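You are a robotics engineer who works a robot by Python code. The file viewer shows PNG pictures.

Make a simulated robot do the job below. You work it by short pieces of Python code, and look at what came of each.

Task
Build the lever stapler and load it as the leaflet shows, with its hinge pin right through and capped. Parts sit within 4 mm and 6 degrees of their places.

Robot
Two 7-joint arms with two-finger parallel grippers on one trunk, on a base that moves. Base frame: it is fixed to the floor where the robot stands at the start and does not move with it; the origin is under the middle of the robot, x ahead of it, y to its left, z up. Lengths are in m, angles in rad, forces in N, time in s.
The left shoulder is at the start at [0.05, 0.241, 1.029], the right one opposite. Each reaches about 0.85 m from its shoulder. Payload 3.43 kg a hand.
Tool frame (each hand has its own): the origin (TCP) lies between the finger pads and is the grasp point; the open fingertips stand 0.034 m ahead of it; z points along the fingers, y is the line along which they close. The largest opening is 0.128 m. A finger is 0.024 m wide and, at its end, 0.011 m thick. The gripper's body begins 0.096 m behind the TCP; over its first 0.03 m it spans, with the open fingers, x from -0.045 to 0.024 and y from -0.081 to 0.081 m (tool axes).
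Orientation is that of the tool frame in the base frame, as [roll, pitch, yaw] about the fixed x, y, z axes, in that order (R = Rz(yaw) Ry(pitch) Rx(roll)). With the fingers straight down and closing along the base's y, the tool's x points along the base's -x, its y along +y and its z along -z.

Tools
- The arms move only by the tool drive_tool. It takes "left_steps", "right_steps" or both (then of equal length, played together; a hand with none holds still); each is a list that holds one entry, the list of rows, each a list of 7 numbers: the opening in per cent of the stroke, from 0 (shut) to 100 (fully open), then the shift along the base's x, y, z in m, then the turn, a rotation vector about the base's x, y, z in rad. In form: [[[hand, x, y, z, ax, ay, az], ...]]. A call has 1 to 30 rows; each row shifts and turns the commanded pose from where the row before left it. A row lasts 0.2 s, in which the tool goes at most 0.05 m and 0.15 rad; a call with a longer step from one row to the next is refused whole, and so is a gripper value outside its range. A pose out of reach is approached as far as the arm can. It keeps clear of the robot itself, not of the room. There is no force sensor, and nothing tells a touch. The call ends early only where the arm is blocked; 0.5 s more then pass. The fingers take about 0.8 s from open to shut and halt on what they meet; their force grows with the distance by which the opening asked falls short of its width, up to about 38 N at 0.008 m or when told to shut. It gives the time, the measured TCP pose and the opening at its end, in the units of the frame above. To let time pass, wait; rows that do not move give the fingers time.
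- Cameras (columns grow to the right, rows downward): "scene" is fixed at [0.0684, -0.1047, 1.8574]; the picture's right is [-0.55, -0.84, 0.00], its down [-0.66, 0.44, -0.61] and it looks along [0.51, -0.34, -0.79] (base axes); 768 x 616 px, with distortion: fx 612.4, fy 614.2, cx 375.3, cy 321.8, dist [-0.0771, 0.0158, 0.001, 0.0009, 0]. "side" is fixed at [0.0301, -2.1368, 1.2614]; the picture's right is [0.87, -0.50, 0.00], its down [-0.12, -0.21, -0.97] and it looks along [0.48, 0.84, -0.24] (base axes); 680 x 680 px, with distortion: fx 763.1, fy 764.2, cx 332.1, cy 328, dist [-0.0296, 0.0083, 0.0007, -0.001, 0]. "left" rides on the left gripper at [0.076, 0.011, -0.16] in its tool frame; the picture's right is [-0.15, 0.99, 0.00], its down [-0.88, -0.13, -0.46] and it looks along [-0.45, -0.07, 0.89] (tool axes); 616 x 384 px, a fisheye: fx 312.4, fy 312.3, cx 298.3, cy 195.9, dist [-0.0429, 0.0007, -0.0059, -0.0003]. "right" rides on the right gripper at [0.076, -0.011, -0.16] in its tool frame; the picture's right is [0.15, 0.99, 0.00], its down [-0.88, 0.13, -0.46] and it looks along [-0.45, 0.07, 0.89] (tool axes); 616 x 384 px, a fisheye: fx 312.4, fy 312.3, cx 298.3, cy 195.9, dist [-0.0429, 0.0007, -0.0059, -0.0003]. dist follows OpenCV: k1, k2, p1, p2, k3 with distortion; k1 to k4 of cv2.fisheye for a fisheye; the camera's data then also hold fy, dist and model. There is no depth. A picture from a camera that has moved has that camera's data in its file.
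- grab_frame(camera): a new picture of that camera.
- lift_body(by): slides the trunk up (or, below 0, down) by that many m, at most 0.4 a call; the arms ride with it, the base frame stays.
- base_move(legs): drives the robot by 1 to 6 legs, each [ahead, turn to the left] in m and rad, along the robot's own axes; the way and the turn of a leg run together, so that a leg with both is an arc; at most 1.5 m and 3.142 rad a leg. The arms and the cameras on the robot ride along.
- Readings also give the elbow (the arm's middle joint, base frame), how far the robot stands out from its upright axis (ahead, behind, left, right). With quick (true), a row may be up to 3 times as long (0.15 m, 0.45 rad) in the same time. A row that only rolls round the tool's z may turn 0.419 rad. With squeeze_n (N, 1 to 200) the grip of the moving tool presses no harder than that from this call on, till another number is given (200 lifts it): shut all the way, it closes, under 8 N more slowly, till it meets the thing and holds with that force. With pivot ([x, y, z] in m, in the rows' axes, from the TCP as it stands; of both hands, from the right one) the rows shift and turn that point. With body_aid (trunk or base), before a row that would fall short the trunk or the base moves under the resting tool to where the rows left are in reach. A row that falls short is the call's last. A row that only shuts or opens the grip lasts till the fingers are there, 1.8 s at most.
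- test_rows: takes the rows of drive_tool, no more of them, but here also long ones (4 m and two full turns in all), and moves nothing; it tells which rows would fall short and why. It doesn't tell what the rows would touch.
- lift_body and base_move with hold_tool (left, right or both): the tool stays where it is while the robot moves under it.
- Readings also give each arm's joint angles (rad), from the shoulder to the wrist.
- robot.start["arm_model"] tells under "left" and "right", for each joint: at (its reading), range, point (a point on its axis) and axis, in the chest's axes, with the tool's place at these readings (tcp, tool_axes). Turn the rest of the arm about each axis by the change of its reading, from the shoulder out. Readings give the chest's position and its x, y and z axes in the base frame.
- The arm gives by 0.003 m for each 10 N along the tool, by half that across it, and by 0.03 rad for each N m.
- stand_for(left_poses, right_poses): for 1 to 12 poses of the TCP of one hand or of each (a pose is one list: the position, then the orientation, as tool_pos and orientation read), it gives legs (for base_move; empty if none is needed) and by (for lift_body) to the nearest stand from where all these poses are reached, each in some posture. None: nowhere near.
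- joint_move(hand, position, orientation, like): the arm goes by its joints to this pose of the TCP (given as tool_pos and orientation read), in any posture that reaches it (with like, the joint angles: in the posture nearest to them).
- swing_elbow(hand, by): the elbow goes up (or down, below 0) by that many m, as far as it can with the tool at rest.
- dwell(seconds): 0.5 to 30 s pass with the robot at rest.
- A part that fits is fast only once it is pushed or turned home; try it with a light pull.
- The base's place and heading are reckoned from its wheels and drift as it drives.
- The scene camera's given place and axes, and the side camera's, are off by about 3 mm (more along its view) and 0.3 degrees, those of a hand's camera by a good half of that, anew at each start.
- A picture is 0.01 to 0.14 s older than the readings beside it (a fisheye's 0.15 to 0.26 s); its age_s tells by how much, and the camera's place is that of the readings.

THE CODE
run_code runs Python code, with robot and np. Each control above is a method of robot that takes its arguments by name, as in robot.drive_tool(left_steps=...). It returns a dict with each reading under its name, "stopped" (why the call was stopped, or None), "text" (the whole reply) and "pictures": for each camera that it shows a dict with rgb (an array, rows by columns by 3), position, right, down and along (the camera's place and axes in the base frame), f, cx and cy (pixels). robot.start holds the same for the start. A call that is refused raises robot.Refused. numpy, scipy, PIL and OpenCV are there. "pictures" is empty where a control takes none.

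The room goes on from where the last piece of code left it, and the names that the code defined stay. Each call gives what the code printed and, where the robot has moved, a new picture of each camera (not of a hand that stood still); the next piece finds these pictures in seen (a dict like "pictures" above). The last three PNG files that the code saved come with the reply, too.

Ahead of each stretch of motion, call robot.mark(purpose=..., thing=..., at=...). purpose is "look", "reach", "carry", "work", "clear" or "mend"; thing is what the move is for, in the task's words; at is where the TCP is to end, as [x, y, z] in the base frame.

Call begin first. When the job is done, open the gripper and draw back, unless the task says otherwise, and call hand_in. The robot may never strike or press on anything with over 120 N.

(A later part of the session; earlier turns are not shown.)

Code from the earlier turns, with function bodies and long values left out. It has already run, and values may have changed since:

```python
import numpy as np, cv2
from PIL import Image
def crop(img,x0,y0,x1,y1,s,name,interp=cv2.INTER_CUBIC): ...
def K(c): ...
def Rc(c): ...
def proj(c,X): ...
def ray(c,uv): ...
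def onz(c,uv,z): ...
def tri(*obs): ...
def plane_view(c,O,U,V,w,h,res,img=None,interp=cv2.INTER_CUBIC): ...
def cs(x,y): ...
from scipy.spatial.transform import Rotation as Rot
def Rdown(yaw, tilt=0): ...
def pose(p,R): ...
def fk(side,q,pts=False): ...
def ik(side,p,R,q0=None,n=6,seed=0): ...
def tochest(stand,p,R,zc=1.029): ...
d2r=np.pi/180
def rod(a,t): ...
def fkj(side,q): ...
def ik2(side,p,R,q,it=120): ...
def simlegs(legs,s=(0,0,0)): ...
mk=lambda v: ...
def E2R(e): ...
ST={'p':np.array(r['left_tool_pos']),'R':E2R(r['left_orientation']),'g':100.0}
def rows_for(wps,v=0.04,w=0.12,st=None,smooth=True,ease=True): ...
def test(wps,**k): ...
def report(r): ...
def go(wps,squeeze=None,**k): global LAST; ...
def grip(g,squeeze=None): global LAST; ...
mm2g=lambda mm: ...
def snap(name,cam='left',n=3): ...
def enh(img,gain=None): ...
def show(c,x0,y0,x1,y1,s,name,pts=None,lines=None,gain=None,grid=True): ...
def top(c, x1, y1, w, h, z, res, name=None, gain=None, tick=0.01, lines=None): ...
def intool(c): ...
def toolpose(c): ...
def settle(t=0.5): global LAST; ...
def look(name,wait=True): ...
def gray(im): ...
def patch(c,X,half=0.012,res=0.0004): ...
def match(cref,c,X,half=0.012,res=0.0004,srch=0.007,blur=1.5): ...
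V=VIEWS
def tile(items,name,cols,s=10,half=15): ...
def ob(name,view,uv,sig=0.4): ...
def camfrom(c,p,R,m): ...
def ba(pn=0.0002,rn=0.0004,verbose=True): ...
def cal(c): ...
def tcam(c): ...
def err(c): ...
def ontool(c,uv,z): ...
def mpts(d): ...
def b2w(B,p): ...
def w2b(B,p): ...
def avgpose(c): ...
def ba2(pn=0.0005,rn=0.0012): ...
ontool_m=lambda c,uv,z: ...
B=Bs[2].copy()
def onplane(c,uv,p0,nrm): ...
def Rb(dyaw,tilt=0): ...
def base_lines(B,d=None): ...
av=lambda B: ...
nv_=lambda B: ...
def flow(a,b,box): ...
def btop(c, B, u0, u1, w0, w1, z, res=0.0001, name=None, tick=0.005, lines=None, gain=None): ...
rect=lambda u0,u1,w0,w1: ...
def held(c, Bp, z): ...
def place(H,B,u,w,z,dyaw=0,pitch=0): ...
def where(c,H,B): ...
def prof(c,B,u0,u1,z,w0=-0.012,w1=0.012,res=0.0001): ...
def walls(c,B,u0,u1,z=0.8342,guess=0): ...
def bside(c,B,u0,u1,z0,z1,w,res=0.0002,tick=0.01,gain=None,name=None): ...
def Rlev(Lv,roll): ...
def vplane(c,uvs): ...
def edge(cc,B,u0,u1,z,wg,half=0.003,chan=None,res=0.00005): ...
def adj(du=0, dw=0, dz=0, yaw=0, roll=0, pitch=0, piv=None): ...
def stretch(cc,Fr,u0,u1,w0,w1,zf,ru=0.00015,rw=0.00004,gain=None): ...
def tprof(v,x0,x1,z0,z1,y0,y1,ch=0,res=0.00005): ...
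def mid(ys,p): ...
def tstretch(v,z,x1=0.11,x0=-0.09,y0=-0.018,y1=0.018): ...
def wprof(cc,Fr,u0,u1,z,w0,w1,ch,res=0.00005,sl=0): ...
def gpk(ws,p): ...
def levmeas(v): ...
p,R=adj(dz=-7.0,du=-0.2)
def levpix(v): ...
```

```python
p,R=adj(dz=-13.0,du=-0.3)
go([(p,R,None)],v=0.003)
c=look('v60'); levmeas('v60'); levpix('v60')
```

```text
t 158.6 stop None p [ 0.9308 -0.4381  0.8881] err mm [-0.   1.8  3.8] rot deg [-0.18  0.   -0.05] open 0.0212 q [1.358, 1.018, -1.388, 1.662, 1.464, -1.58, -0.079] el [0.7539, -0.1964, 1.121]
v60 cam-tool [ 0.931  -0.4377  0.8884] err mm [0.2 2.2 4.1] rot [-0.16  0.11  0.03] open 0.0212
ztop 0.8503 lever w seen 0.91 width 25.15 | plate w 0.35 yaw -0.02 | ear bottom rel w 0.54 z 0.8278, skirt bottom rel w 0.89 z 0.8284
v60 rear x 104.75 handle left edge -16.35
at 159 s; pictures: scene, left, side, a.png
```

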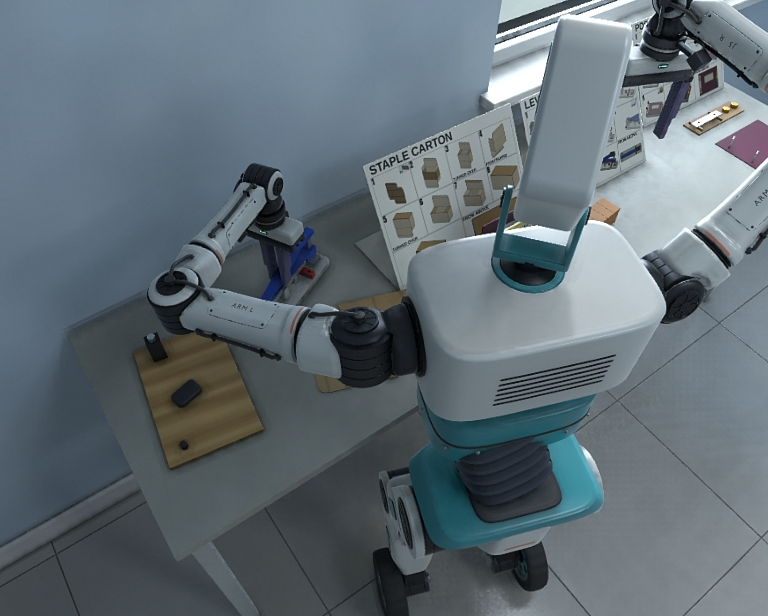

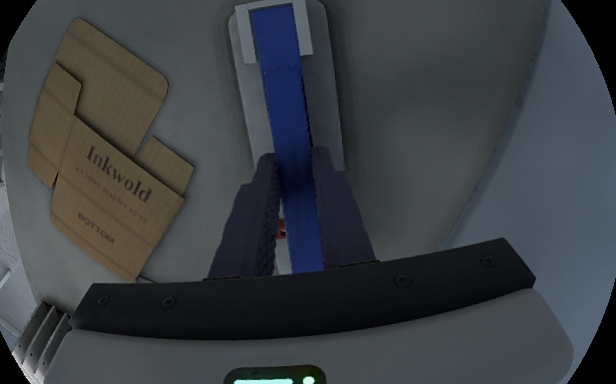

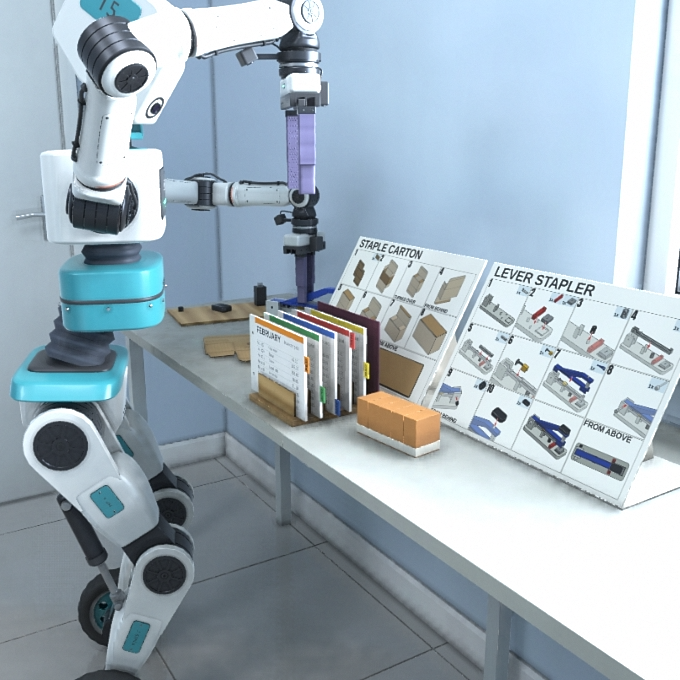

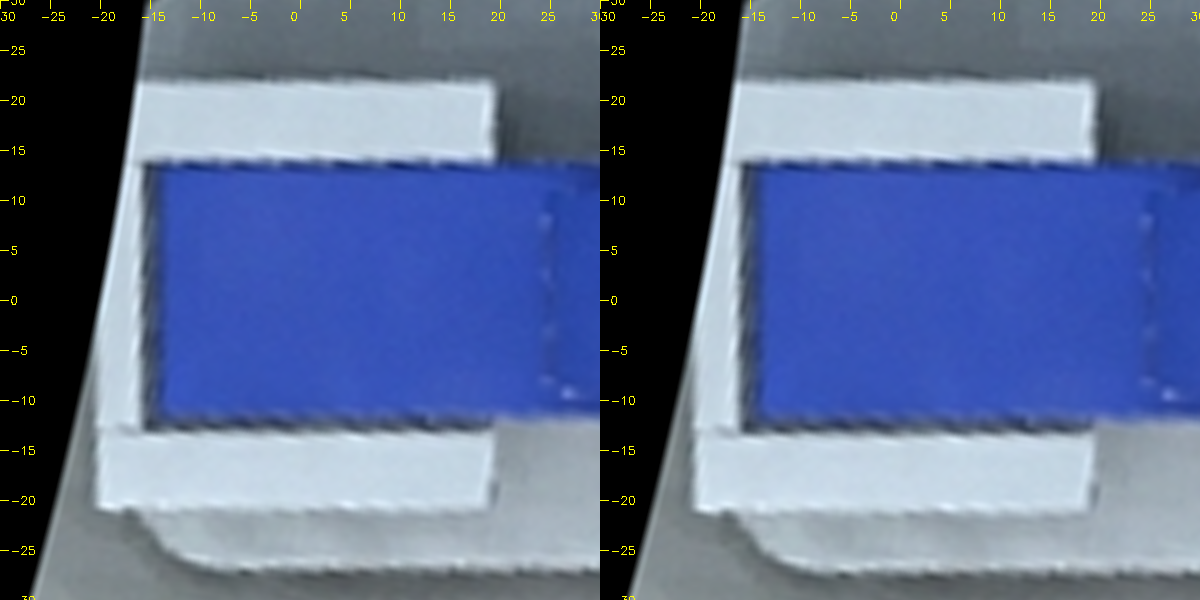

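```python
Pp=np.array([0.944,-0.14,0.855])
tiles=[]; TB={}
for v in V:
    c=V[v]
    if c.get('model')!='fisheye' or not v.startswith('v'): continue
    k=cal(v); uv=proj(k,Pp)[0]; dist=np.linalg.norm(k['position']-Pp)
    x=(Pp-k['position'])@Rc(k).T
    if x[2]>0 and 25<uv[0]<595 and 10<uv[1]<265 and dist<0.36:
        d_=k['position']-Pp; print(v,np.round(uv),round(dist,3),'elev',round(np.arcsin(d_[2]/dist)/d2r),'az',round(np.arctan2(d_[1],d_[0])/d2r))
        TB[v]=uv
ims=[]
for v,uv in list(TB.items())[:12]:
    x0,y0=int(uv[0])-32,int(uv[1])-32
    im=show(V[v],x0,y0,x0+64,y0+64,5,'t.png',gain=2.6); cv2.putText(im,v,(250,310),0,0.7,(0,255,0),2); ims.append(im)
while len(ims)%4: ims.append(ims[0]*0)
Image.fromarray(np.vstack([np.hstack(ims[i:i+4]) for i in range(0,len(ims),4)])).save('a.png')
show(V['sc1'],130,320,180,370,14,'b.png')
cs_=snap('sd1','side'); show(cs_,235,270,335,325,12,'c.png')
```

```text
v17 [320. 241.] 0.201 elev 54 az -137
v36 [398. 172.] 0.192 elev 61 az 119
v37 [412. 197.] 0.163 elev 56 az 117
v43 [408. 214.] 0.211 elev 54 az -127
v44 [431. 243.] 0.19 elev 47 az -125
at 159 s; pictures: a.png, b.png, c.png
```

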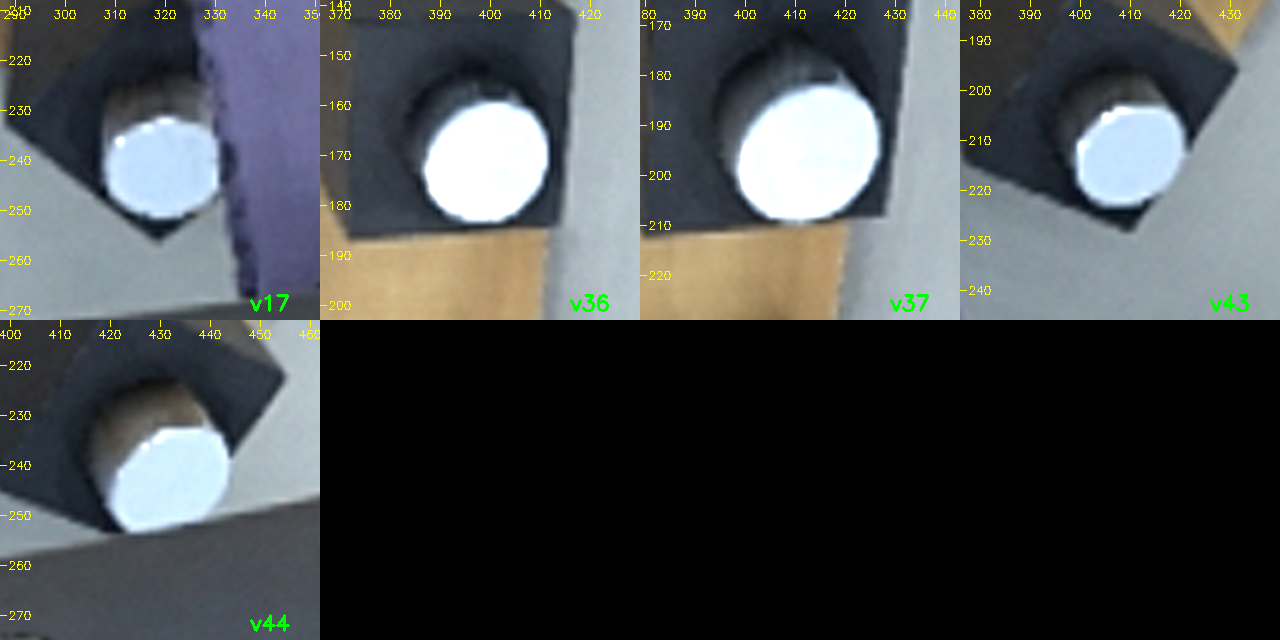

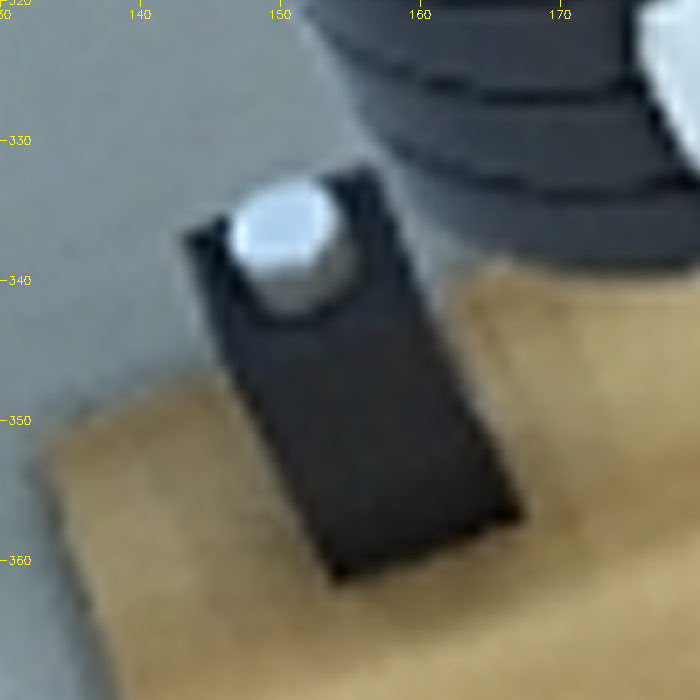

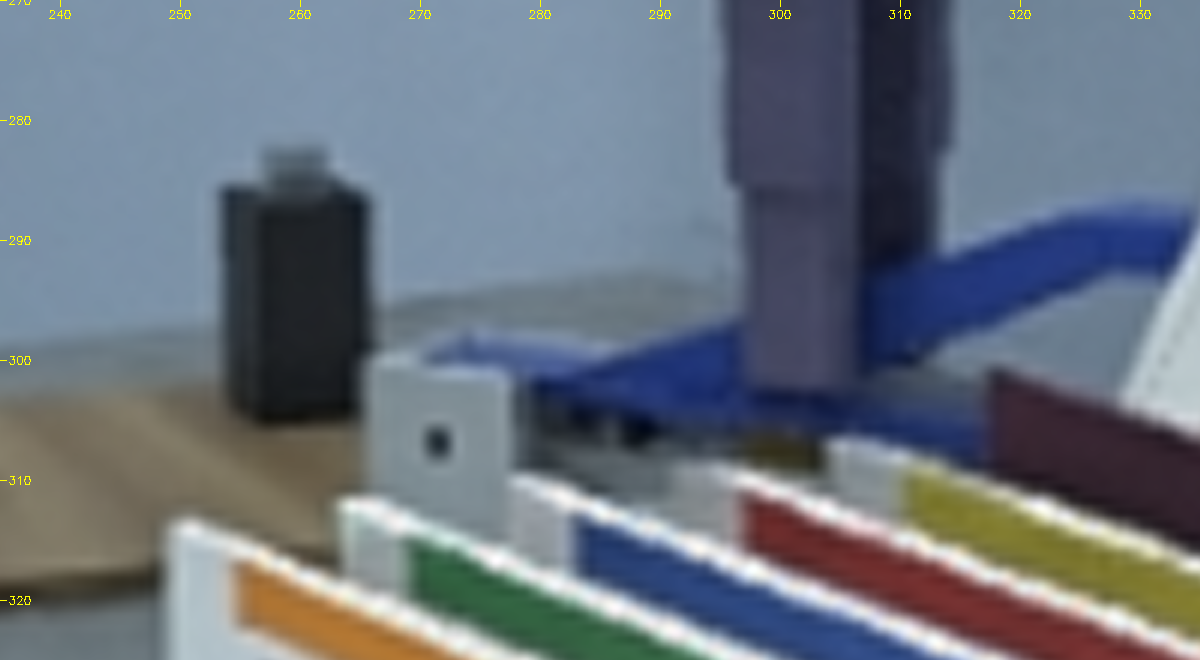

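```python
X,e=tri(*[(cal(v),uv) for v,uv in {'v17':(319.5,241.3),'v36':(399.3,171.3),'v37':(412.7,195.7),'v43':(410,212.8),'v44':(431.7,243.3)}.items()]); print(X,e); PH=X
ims=[]
for v in ['v17','v36','v37','v43','v44']:
    k=cal(v)
    ims.append(np.vstack([top(k,PH[0]+0.02,PH[1]+0.02,0.04,0.04,z,0.00014,gain=2.6,tick=0.005) for z in [PH[2],PH[2]-0.010]]))
Image.fromarray(np.hstack(ims)).save('a.png')
# side rectification through the pin's axis
ims=[]
for v in ['v17','v37','v43','v44']:
    k=cal(v); d_=PH-k['position']; az=np.arctan2(d_[1],d_[0]); Fr=np.array([PH[0],PH[1],az-np.pi/2])
    ims.append(bside(k,Fr,-0.025,0.025,0.77,0.875,0,res=0.00015,gain=3.0,tick=0.005))
Image.fromarray(np.hstack(ims)).save('b.png')
show(cs_,545,260,680,480,6,'c.png')
```

```text
[ 0.9441 -0.1394  0.855 ] [array([ 0.8, -0.2]), array([-0.9, -0.3]), array([-1. ,  0.3]), array([-1.1,  1.9]), array([-0.2,  0. ])]
at 159 s; pictures: a.png, b.png, c.png
```

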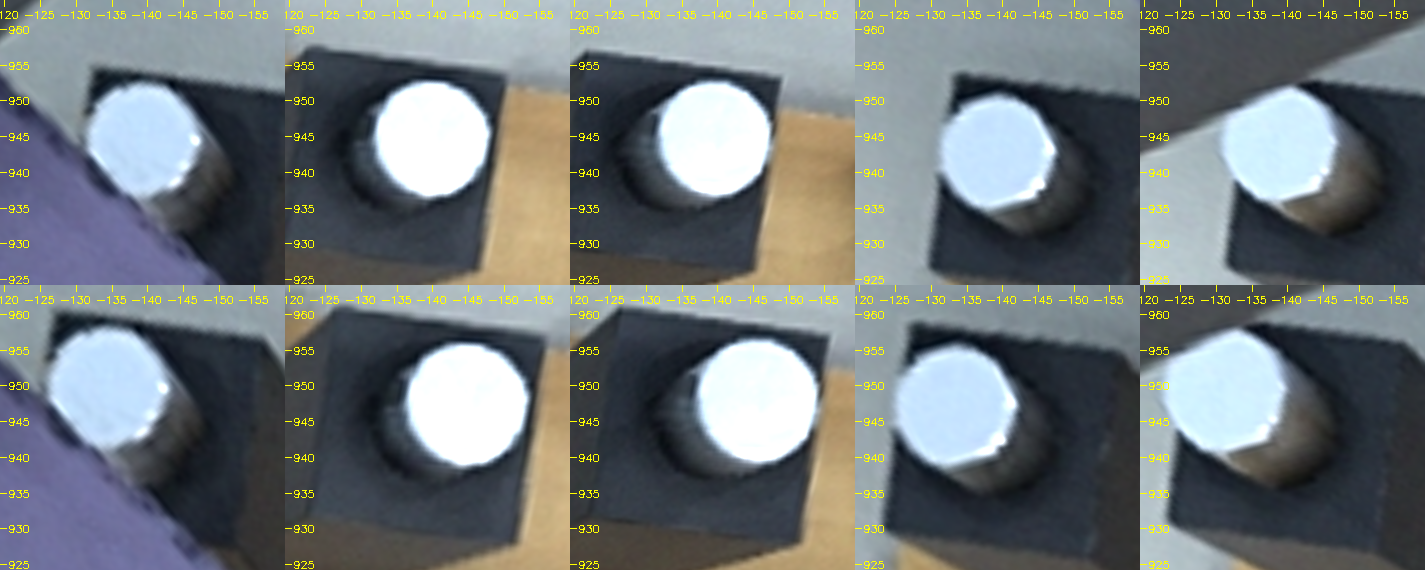

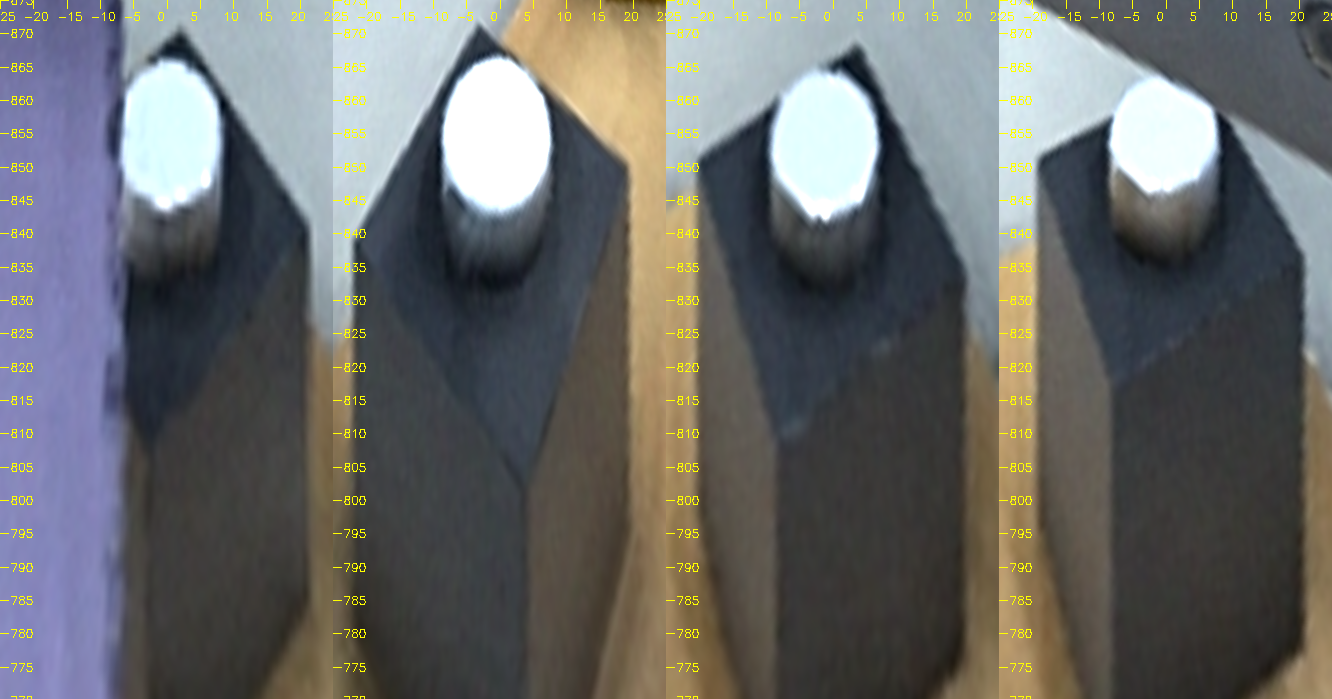

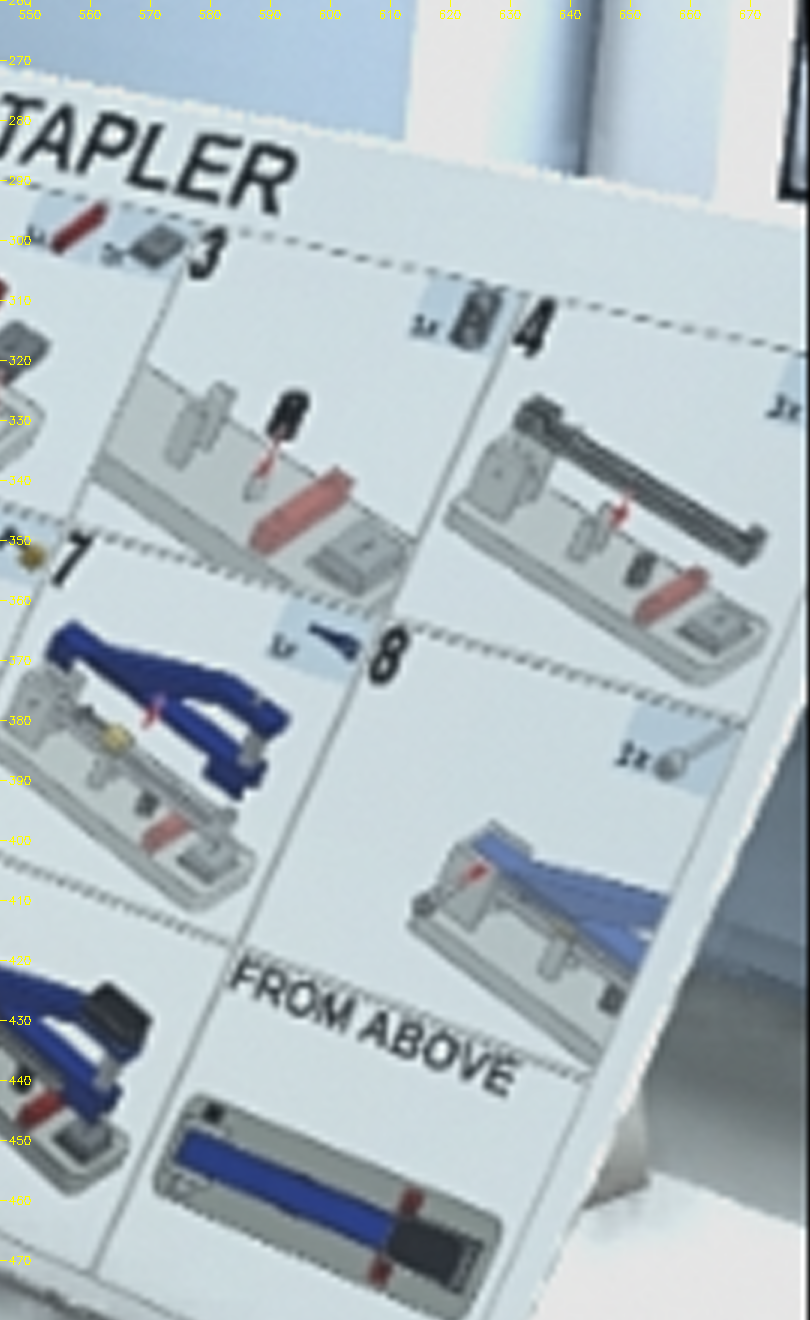

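```python
am=robot.start['arm_model']['left']
print([j['range'] for j in am['joints']] if 'joints' in am else am)
def pin_tool(t1,s_off=0.0008,gap=0.0008):
    t=t1*d2r; d=np.array([np.sin(t),0,np.cos(t)]); s=np.array([np.cos(t),0,-np.sin(t)]); cn=np.array([0.012,0,0.034])
    return cn+gap*d+s_off*s,d      # centre of the head's underside, direction of the shank
n_=nv_(B)
for t1 in [40,50,60]:
  U,d=pin_tool(t1)
  Ri=Rdown(B[2]-np.pi/2,(t1-90)*d2r); assert np.allclose(Ri@d,n_,atol=1e-6)
  for hd in [-30,0]:
    Rp=Rdown(hd*d2r,t1*d2r); pp=np.array([PH[0],PH[1],0.845])-Rp@U
    pi0=b2w(B,[0,-0.085,0.8333])-Ri@U; pi1=b2w(B,[0,-0.0214,0.8333])-Ri@U
    print('t1',t1,'hd',hd,'turn',round(Rot.from_matrix(Ri@Rp.T).magnitude()/d2r),np.round(pp,3),np.round(pi0,3))
    wps=[(ST['p']+[0,0,0.045],None,None),(pp+[0,0,0.04],Rp,None),(pp,Rp,None),(pp+[0,0,0.08],Rp,None),(pi0+[0,0,0.07],Ri,None),(pi0,Ri,None),(pi1,Ri,None)]
    test(wps)
```

```text
{'at': [2.27731, 0.10228, -1.54968, 0.98559, 2.14658, -2.0101, 1.02311], 'range': [[-1.15192, 2.96706], [-0.40143, 2.56563], [-2.56563, 2.56563], [0.03491, 2.51327], [-2.86234, 2.86234], [-2.00713, 2.00713], [-3.00197, 3.00197]], 'point': [[0.05, 0.1768, 0.0], [0.05, 0.2412, 0.0], [0.1204, 0.2506, 0.0601], [0.2859, 0.2529, 0.2018], [0.343, 0.1914, 0.2525], [0.4391, 0.0338, 0.3393], [0.4391, 0.0338, 0.2843]], 'axis': [[0.0, -1.0, 0.0], [-0.6491, 0.0, 0.7607], [-0.7567, -0.1021, -0.6457], [0.6506, -0.021, -0.7591], [-0.4713, 0.7727, -0.4253], [-0.8537, -0.5207, 0.0], [0.0, 0.0, 1.0]], 'slides': [False, False, False, False, False, False, False], 'tcp': [0.4392, 0.0338, 0.1033], 'tool_axes': [[-1.0, -0.0001, 0.0], [-0.0001, 1.0, 0.0], [0.0, 0.0, -1.0]]}
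t1 40 hd -30 turn 140 [ 0.934 -0.133  0.88 ] [ 0.782 -0.415  0.845]
16 left hand would fall short: row 11, 12, 13, 14, 15 (row 11: joint 4 at its end (1 is at the shoulder); short by 0.005 m and 0.035 rad; another posture of the arm reaches the last pose; with body_aid the robot looks for a place from which the rows are in reach)
t1 40 hd 0 turn 160 [ 0.932 -0.139  0.88 ] [ 0.782 -0.415  0.845]
18 left hand would fall short: row 12, 13, 14, 15, 16, 17 (row 12: joint 4 at its end (1 is at the shoulder); short by 0.007 m and 0.052 rad; another posture of the arm reaches the last pose; with body_aid the robot looks for a place from which the rows are in reach)
t1 50 hd -30 turn 140 [ 0.929 -0.131  0.877] [ 0.784 -0.413  0.851]
16 left hand would fall short: row 12, 13, 14, 15 (row 12: joint 4 at its end (1 is at the shoulder); short by 0.019 m and 0.14 rad; another posture of the arm reaches the last pose; with body_aid the robot looks for a place from which the rows are in reach)
t1 50 hd 0 turn 160 [ 0.927 -0.139  0.877] [ 0.784 -0.413  0.851]
18 left hand would fall short: row 13, 14, 15, 16, 17 (row 13: joint 4 at its end (1 is at the shoulder); short by 0.034 m and 0.314 rad; another posture of the arm reaches the last pose; with body_aid the robot looks for a place from which the rows are in reach)
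t1 60 hd -30 turn 140 [ 0.924 -0.128  0.873] [ 0.788 -0.412  0.856]
17 left hand would fall short: row 14, 15, 16 (row 14: joint 4 at its end (1 is at the shoulder); short by 0.024 m and 0.175 rad; another posture of the arm reaches the last pose; with body_aid the robot looks for a place from which the rows are in reach)
t1 60 hd 0 turn 160 [ 0.921 -0.139  0.873] [ 0.788 -0.412  0.856]
19 left hand would fall short: row 14, 15, 16, 17, 18 (row 14: joint 4 at its end (1 is at the shoulder); short by 0.016 m and 0.14 rad; another posture of the arm reaches the last pose; with body_aid the robot looks for a place from which the rows are in reach)
at 159 s; pictures: scene, side
```

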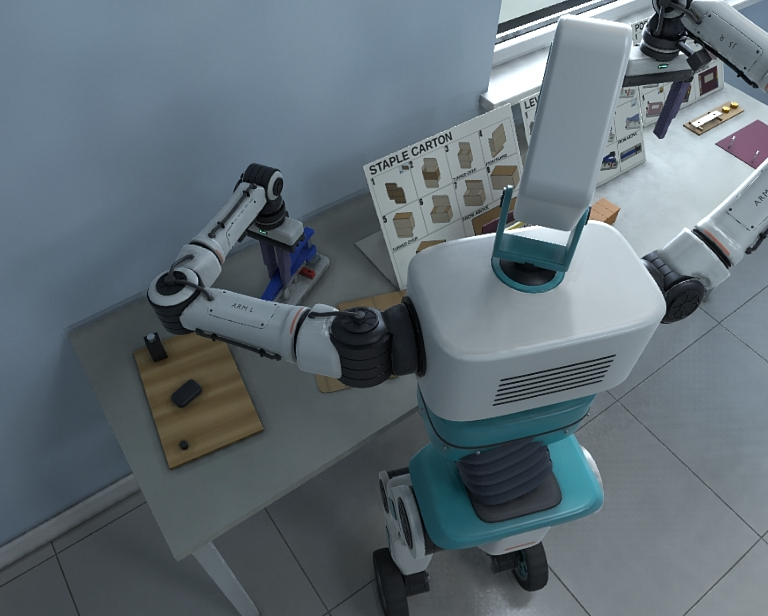

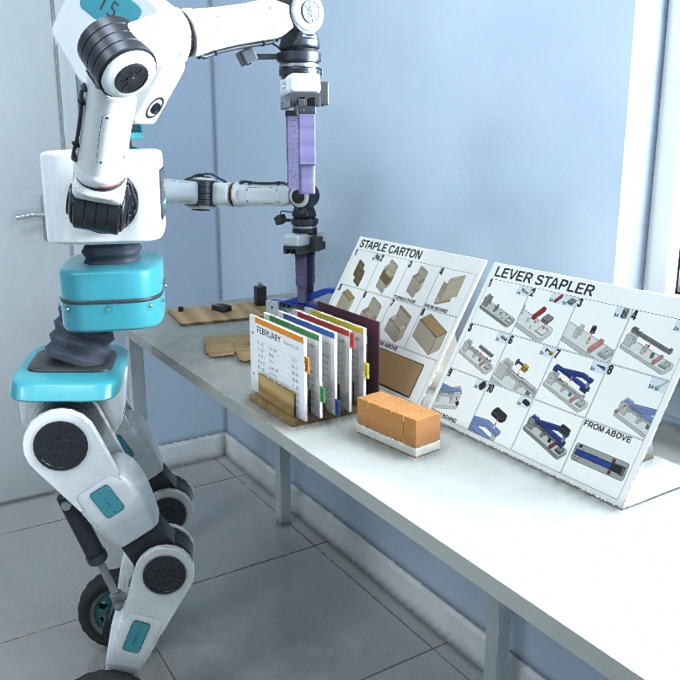

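```python
def wrist_d(p,R): return np.linalg.norm(p-0.236*R[:,2]-np.array([0.498,-0.371,1.149]))
def Rins(t1,rho): return Rot.from_rotvec(n_*rho*d2r).as_matrix()@Rdown(B[2]-np.pi/2,(t1-90)*d2r)
for t1,rho,hd in [(50,15,-45),(45,15,-45),(45,20,-45)]:
    U,d=pin_tool(t1); Ri=Rins(t1,rho)
    Rp=Rdown(hd*d2r,t1*d2r); pp=np.array([PH[0],PH[1],0.845])-Rp@U
    pi0=b2w(B,[0,-0.085,0.8333])-Ri@U; pi1=b2w(B,[0,-0.0214,0.8333])-Ri@U
    print('t1',t1,'rho',rho,'turn',round(Rot.from_matrix(Ri@Rp.T).magnitude()/d2r),np.round(pp,3),np.round(pi0,3),'wrist',round(wrist_d(pi0,Ri),3),round(wrist_d(pi0+[0,0,0.045],Ri),3),'z',w2b([0,0,B[2]],Ri[:,2]))
    wps=[(ST['p']+[0,0,0.045],None,None),(pp+[0,0,0.04],Rp,None),(pp,Rp,None),(pp+[0,0,0.075],Rp,None),(pi0+[0,0,0.045]+0.02*n_,Ri,None),(pi0,Ri,None),(pi1,Ri,None)]
    rows,_=rows_for(wps,v=0.06,w=0.2); print(len(rows),robot.test_rows(left_steps=[rows[:30]])['text'])
```

```text
t1 50 rho 15 turn 140 [ 0.932 -0.127  0.877] [ 0.786 -0.417  0.85 ] wrist 0.268 0.251 z [-0.1983  0.6428 -0.7399]
23 every row is in reach
t1 45 rho 15 turn 140 [ 0.934 -0.129  0.878] [ 0.785 -0.418  0.848] wrist 0.268 0.248 z [-0.183   0.7071 -0.683 ]
23 every row is in reach
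t1 45 rho 20 turn 143 [ 0.934 -0.129  0.878] [ 0.785 -0.419  0.847] wrist 0.283 0.263 z [-0.2418  0.7071 -0.6645]
24 every row is in reach
at 159 s; pictures: scene, side
```

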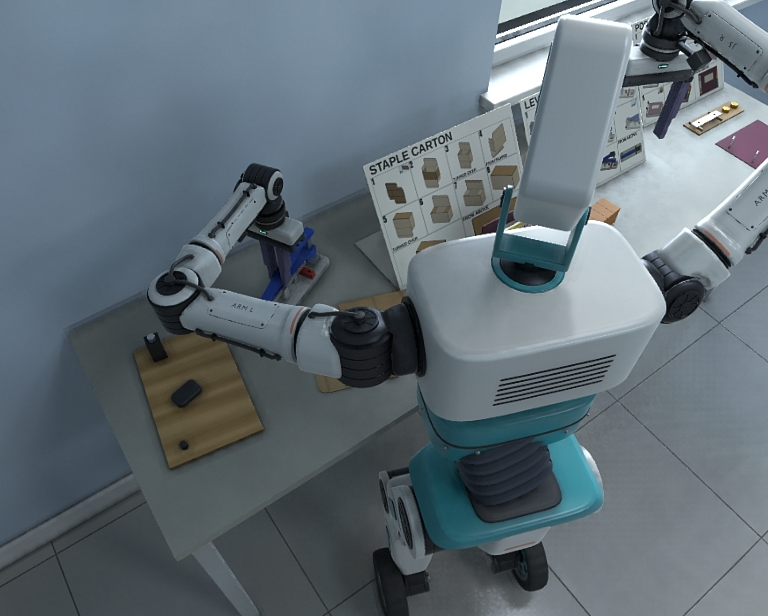

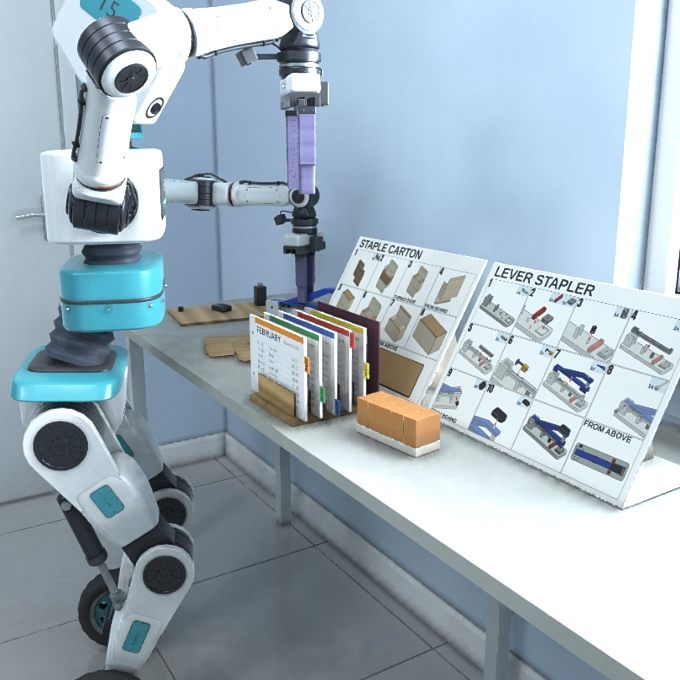

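```python
p1=ST['p']+[0,0,0.046]
robot.mark(purpose='clear',thing='lever',at=list(map(float,p1)))
grip(mm2g(34))
c=look('v61',wait=False); levmeas('v61'); levpix('v61')
go([(p1,None,None)],v=0.025)
c=look('v62')
ims=[btop(cal(v),B,-0.03,0.21,-0.045,0.045,0.849,res=0.0002,tick=0.01) for v in ['v61','v62']]
Image.fromarray(np.vstack(ims)).save('b.png')
ims=[btop(cal(v),B,-0.03,0.03,-0.03,0.03,0.849,res=0.0001,tick=0.005) for v in ['v61','v62']]
Image.fromarray(np.hstack(ims)).save('a.png')
cs2=snap('sd2','side',n=7); show(cs2,235,270,335,325,12,'c.png')
```

```text
t 160.1 stop None p [ 0.931  -0.4375  0.8874] err mm [0.2 2.4 3.1] rot deg [-0.18  0.   -0.05] open 0.0344 q [1.356, 1.019, -1.389, 1.662, 1.463, -1.576, -0.08] el [0.7518, -0.1933, 1.12]
v61 cam-tool [ 0.9313 -0.4391  0.8853] err mm [0.5 0.9 1. ] rot [-0.19  0.05  0.12] open 0.0344
ztop 0.8472 lever w seen -1.13 width 25.50 | plate w -1.21 yaw 0.02 | ear bottom rel w 1.63 z 0.8247, skirt bottom rel w 2.16 z 0.8255
v61 rear x 104.20 handle left edge -17.95
t 161.1 stop None p [ 0.9291 -0.438   0.9319] err mm [-1.7  1.9  1.6] rot deg [-0.18  0.   -0.05] open 0.0344 q [1.442, 1.019, -1.337, 1.674, 1.52, -1.696, -0.07] el [0.7539, -0.197, 1.1276]
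v62 cam-tool [ 0.9299 -0.4384  0.9314] err mm [-0.9  1.6  1.1] rot [-0.17 -0.02 -0.  ] open 0.0344
at 162 s; pictures: scene, left, side, b.png, a.png, c.png
```

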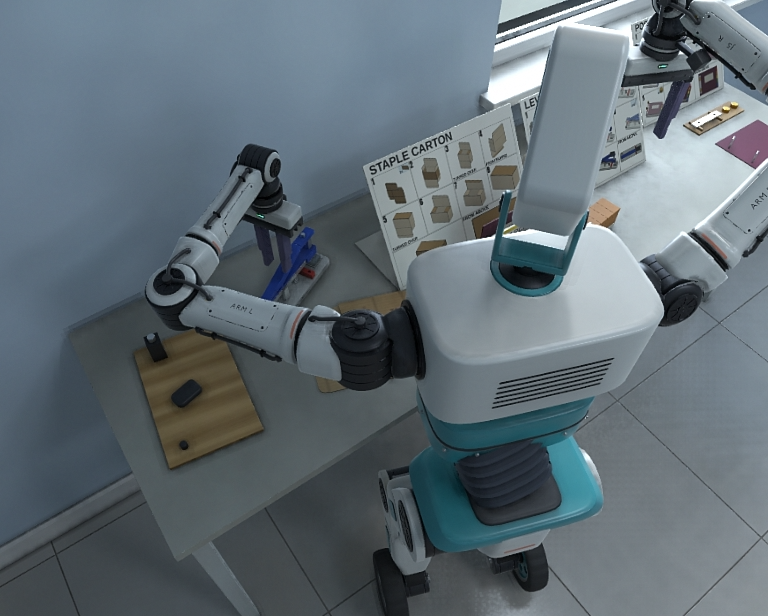

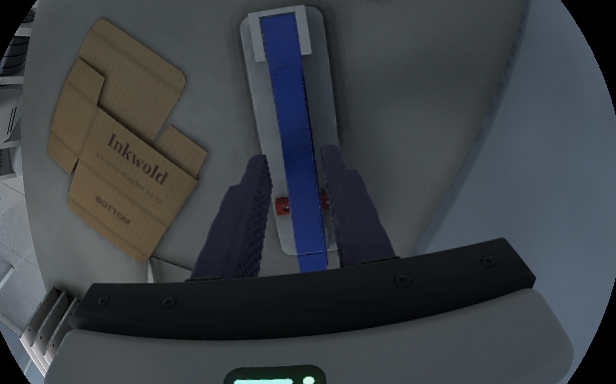

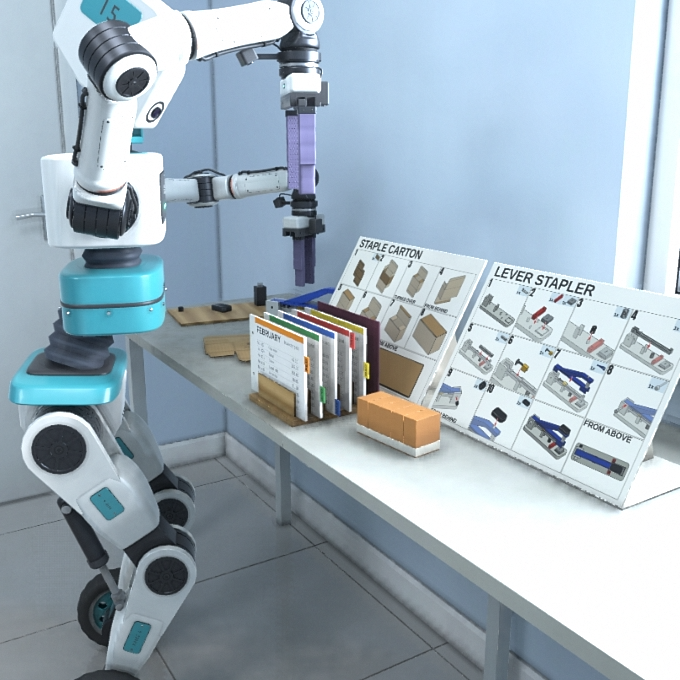

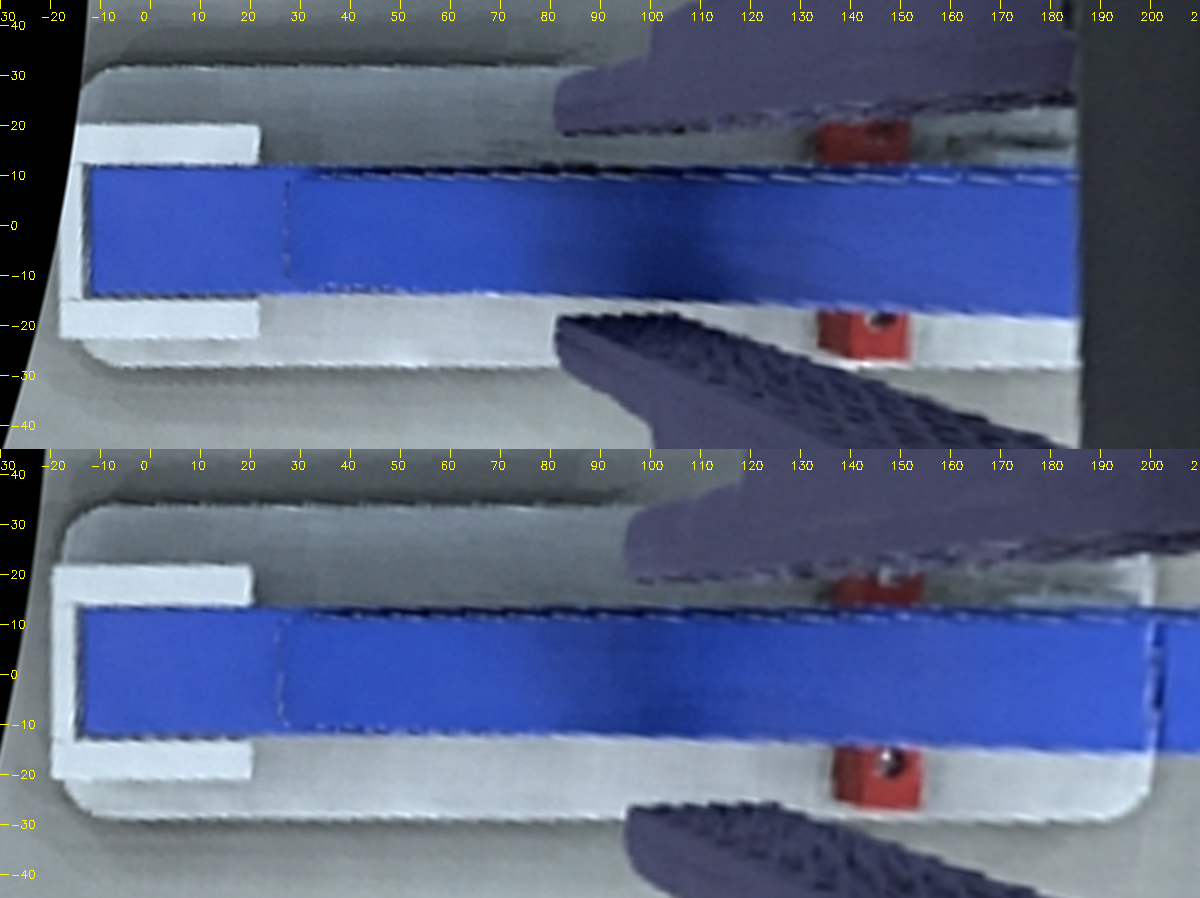

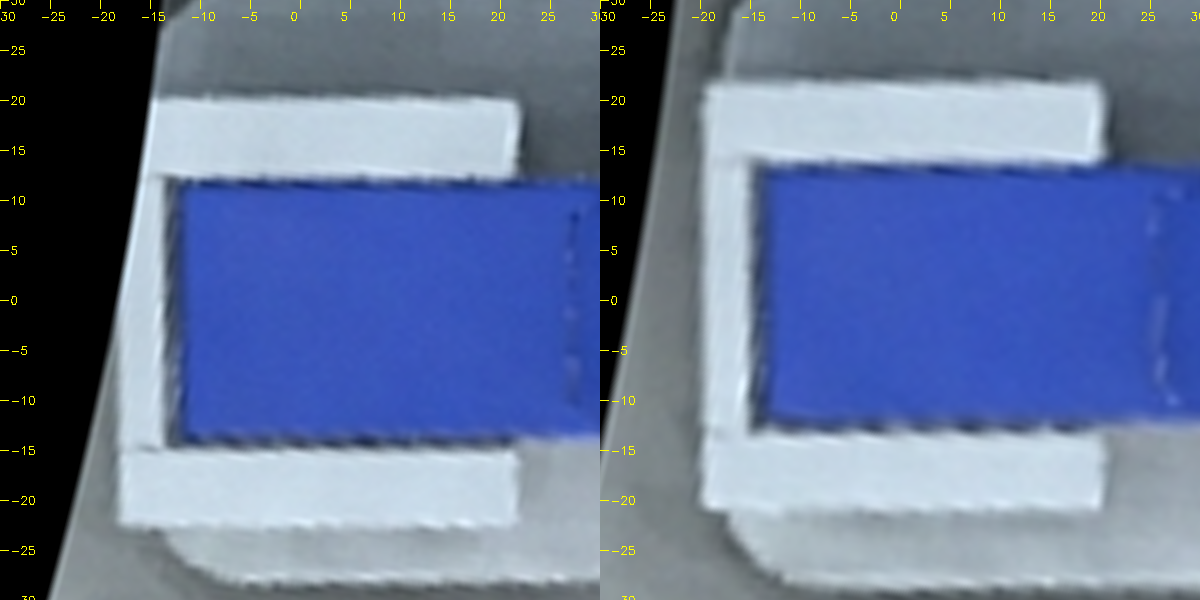

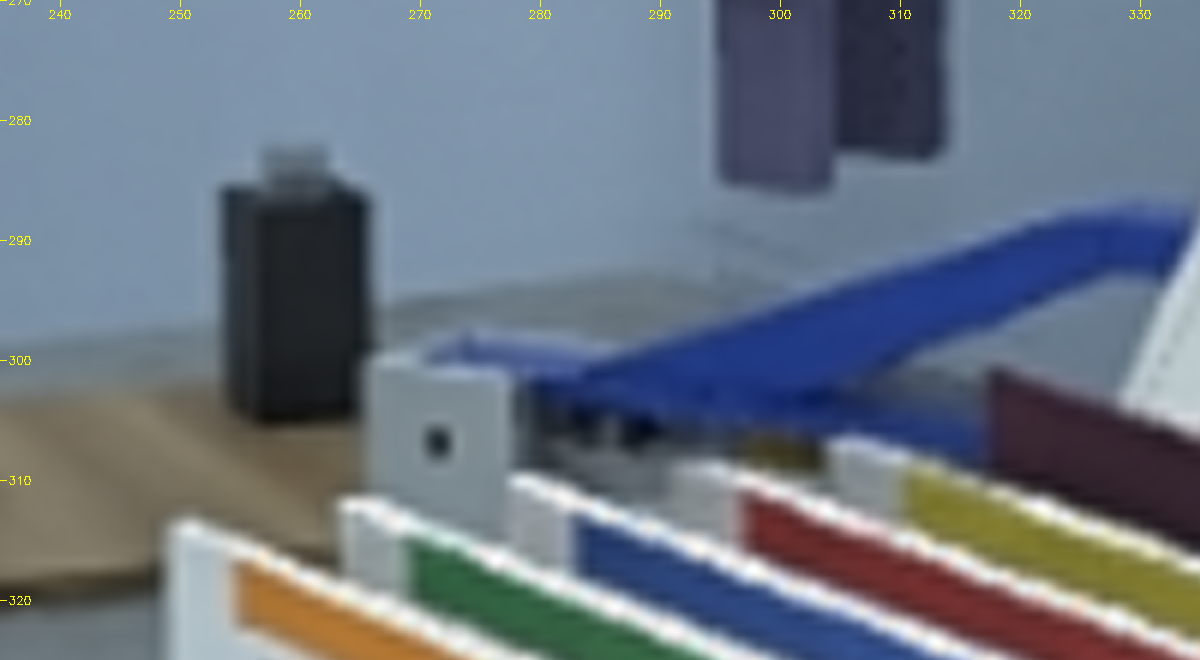

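```python
T1=50; U,dP=pin_tool(T1); Rp=Rdown(-45*d2r,T1*d2r); pp=np.array([PH[0],PH[1],0.845])-Rp@U
robot.mark(purpose='reach',thing='hinge pin',at=list(map(float,pp)))
ERR=np.array([-0.001,0.0015,0.0015])
hp=pp-ERR+[0,0,0.016]
wps=[([0.925,-0.2,0.93],Rdown(-47*d2r,40*d2r),None),(hp+[0,0,0.02],Rp,None),(hp,Rp,None)]
go(wps,v=0.035,w=0.12)
c=look('v63'); show(c,0,0,616,384,2,'a.png'); show(c,240,60,380,220,7,'b.png',pts=[PH,[PH[0],PH[1],0.845]])
```

```text
t 164.3 stop None p [ 0.9314 -0.1269  0.8949] err mm [-1.3  1.6  3.6] rot deg [ 0.15 -0.5  -0.14] open 0.0344 q [1.553, 1.897, -1.908, 1.396, 2.587, -0.867, -1.454] el [0.527, -0.0602, 1.1431]
v63 cam-tool [ 0.932  -0.1279  0.893 ] err mm [-0.7  0.6  1.6] rot [ 0.33 -0.3  -0.2 ] open 0.0344
at 165 s; pictures: scene, left, side, a.png, b.png
```

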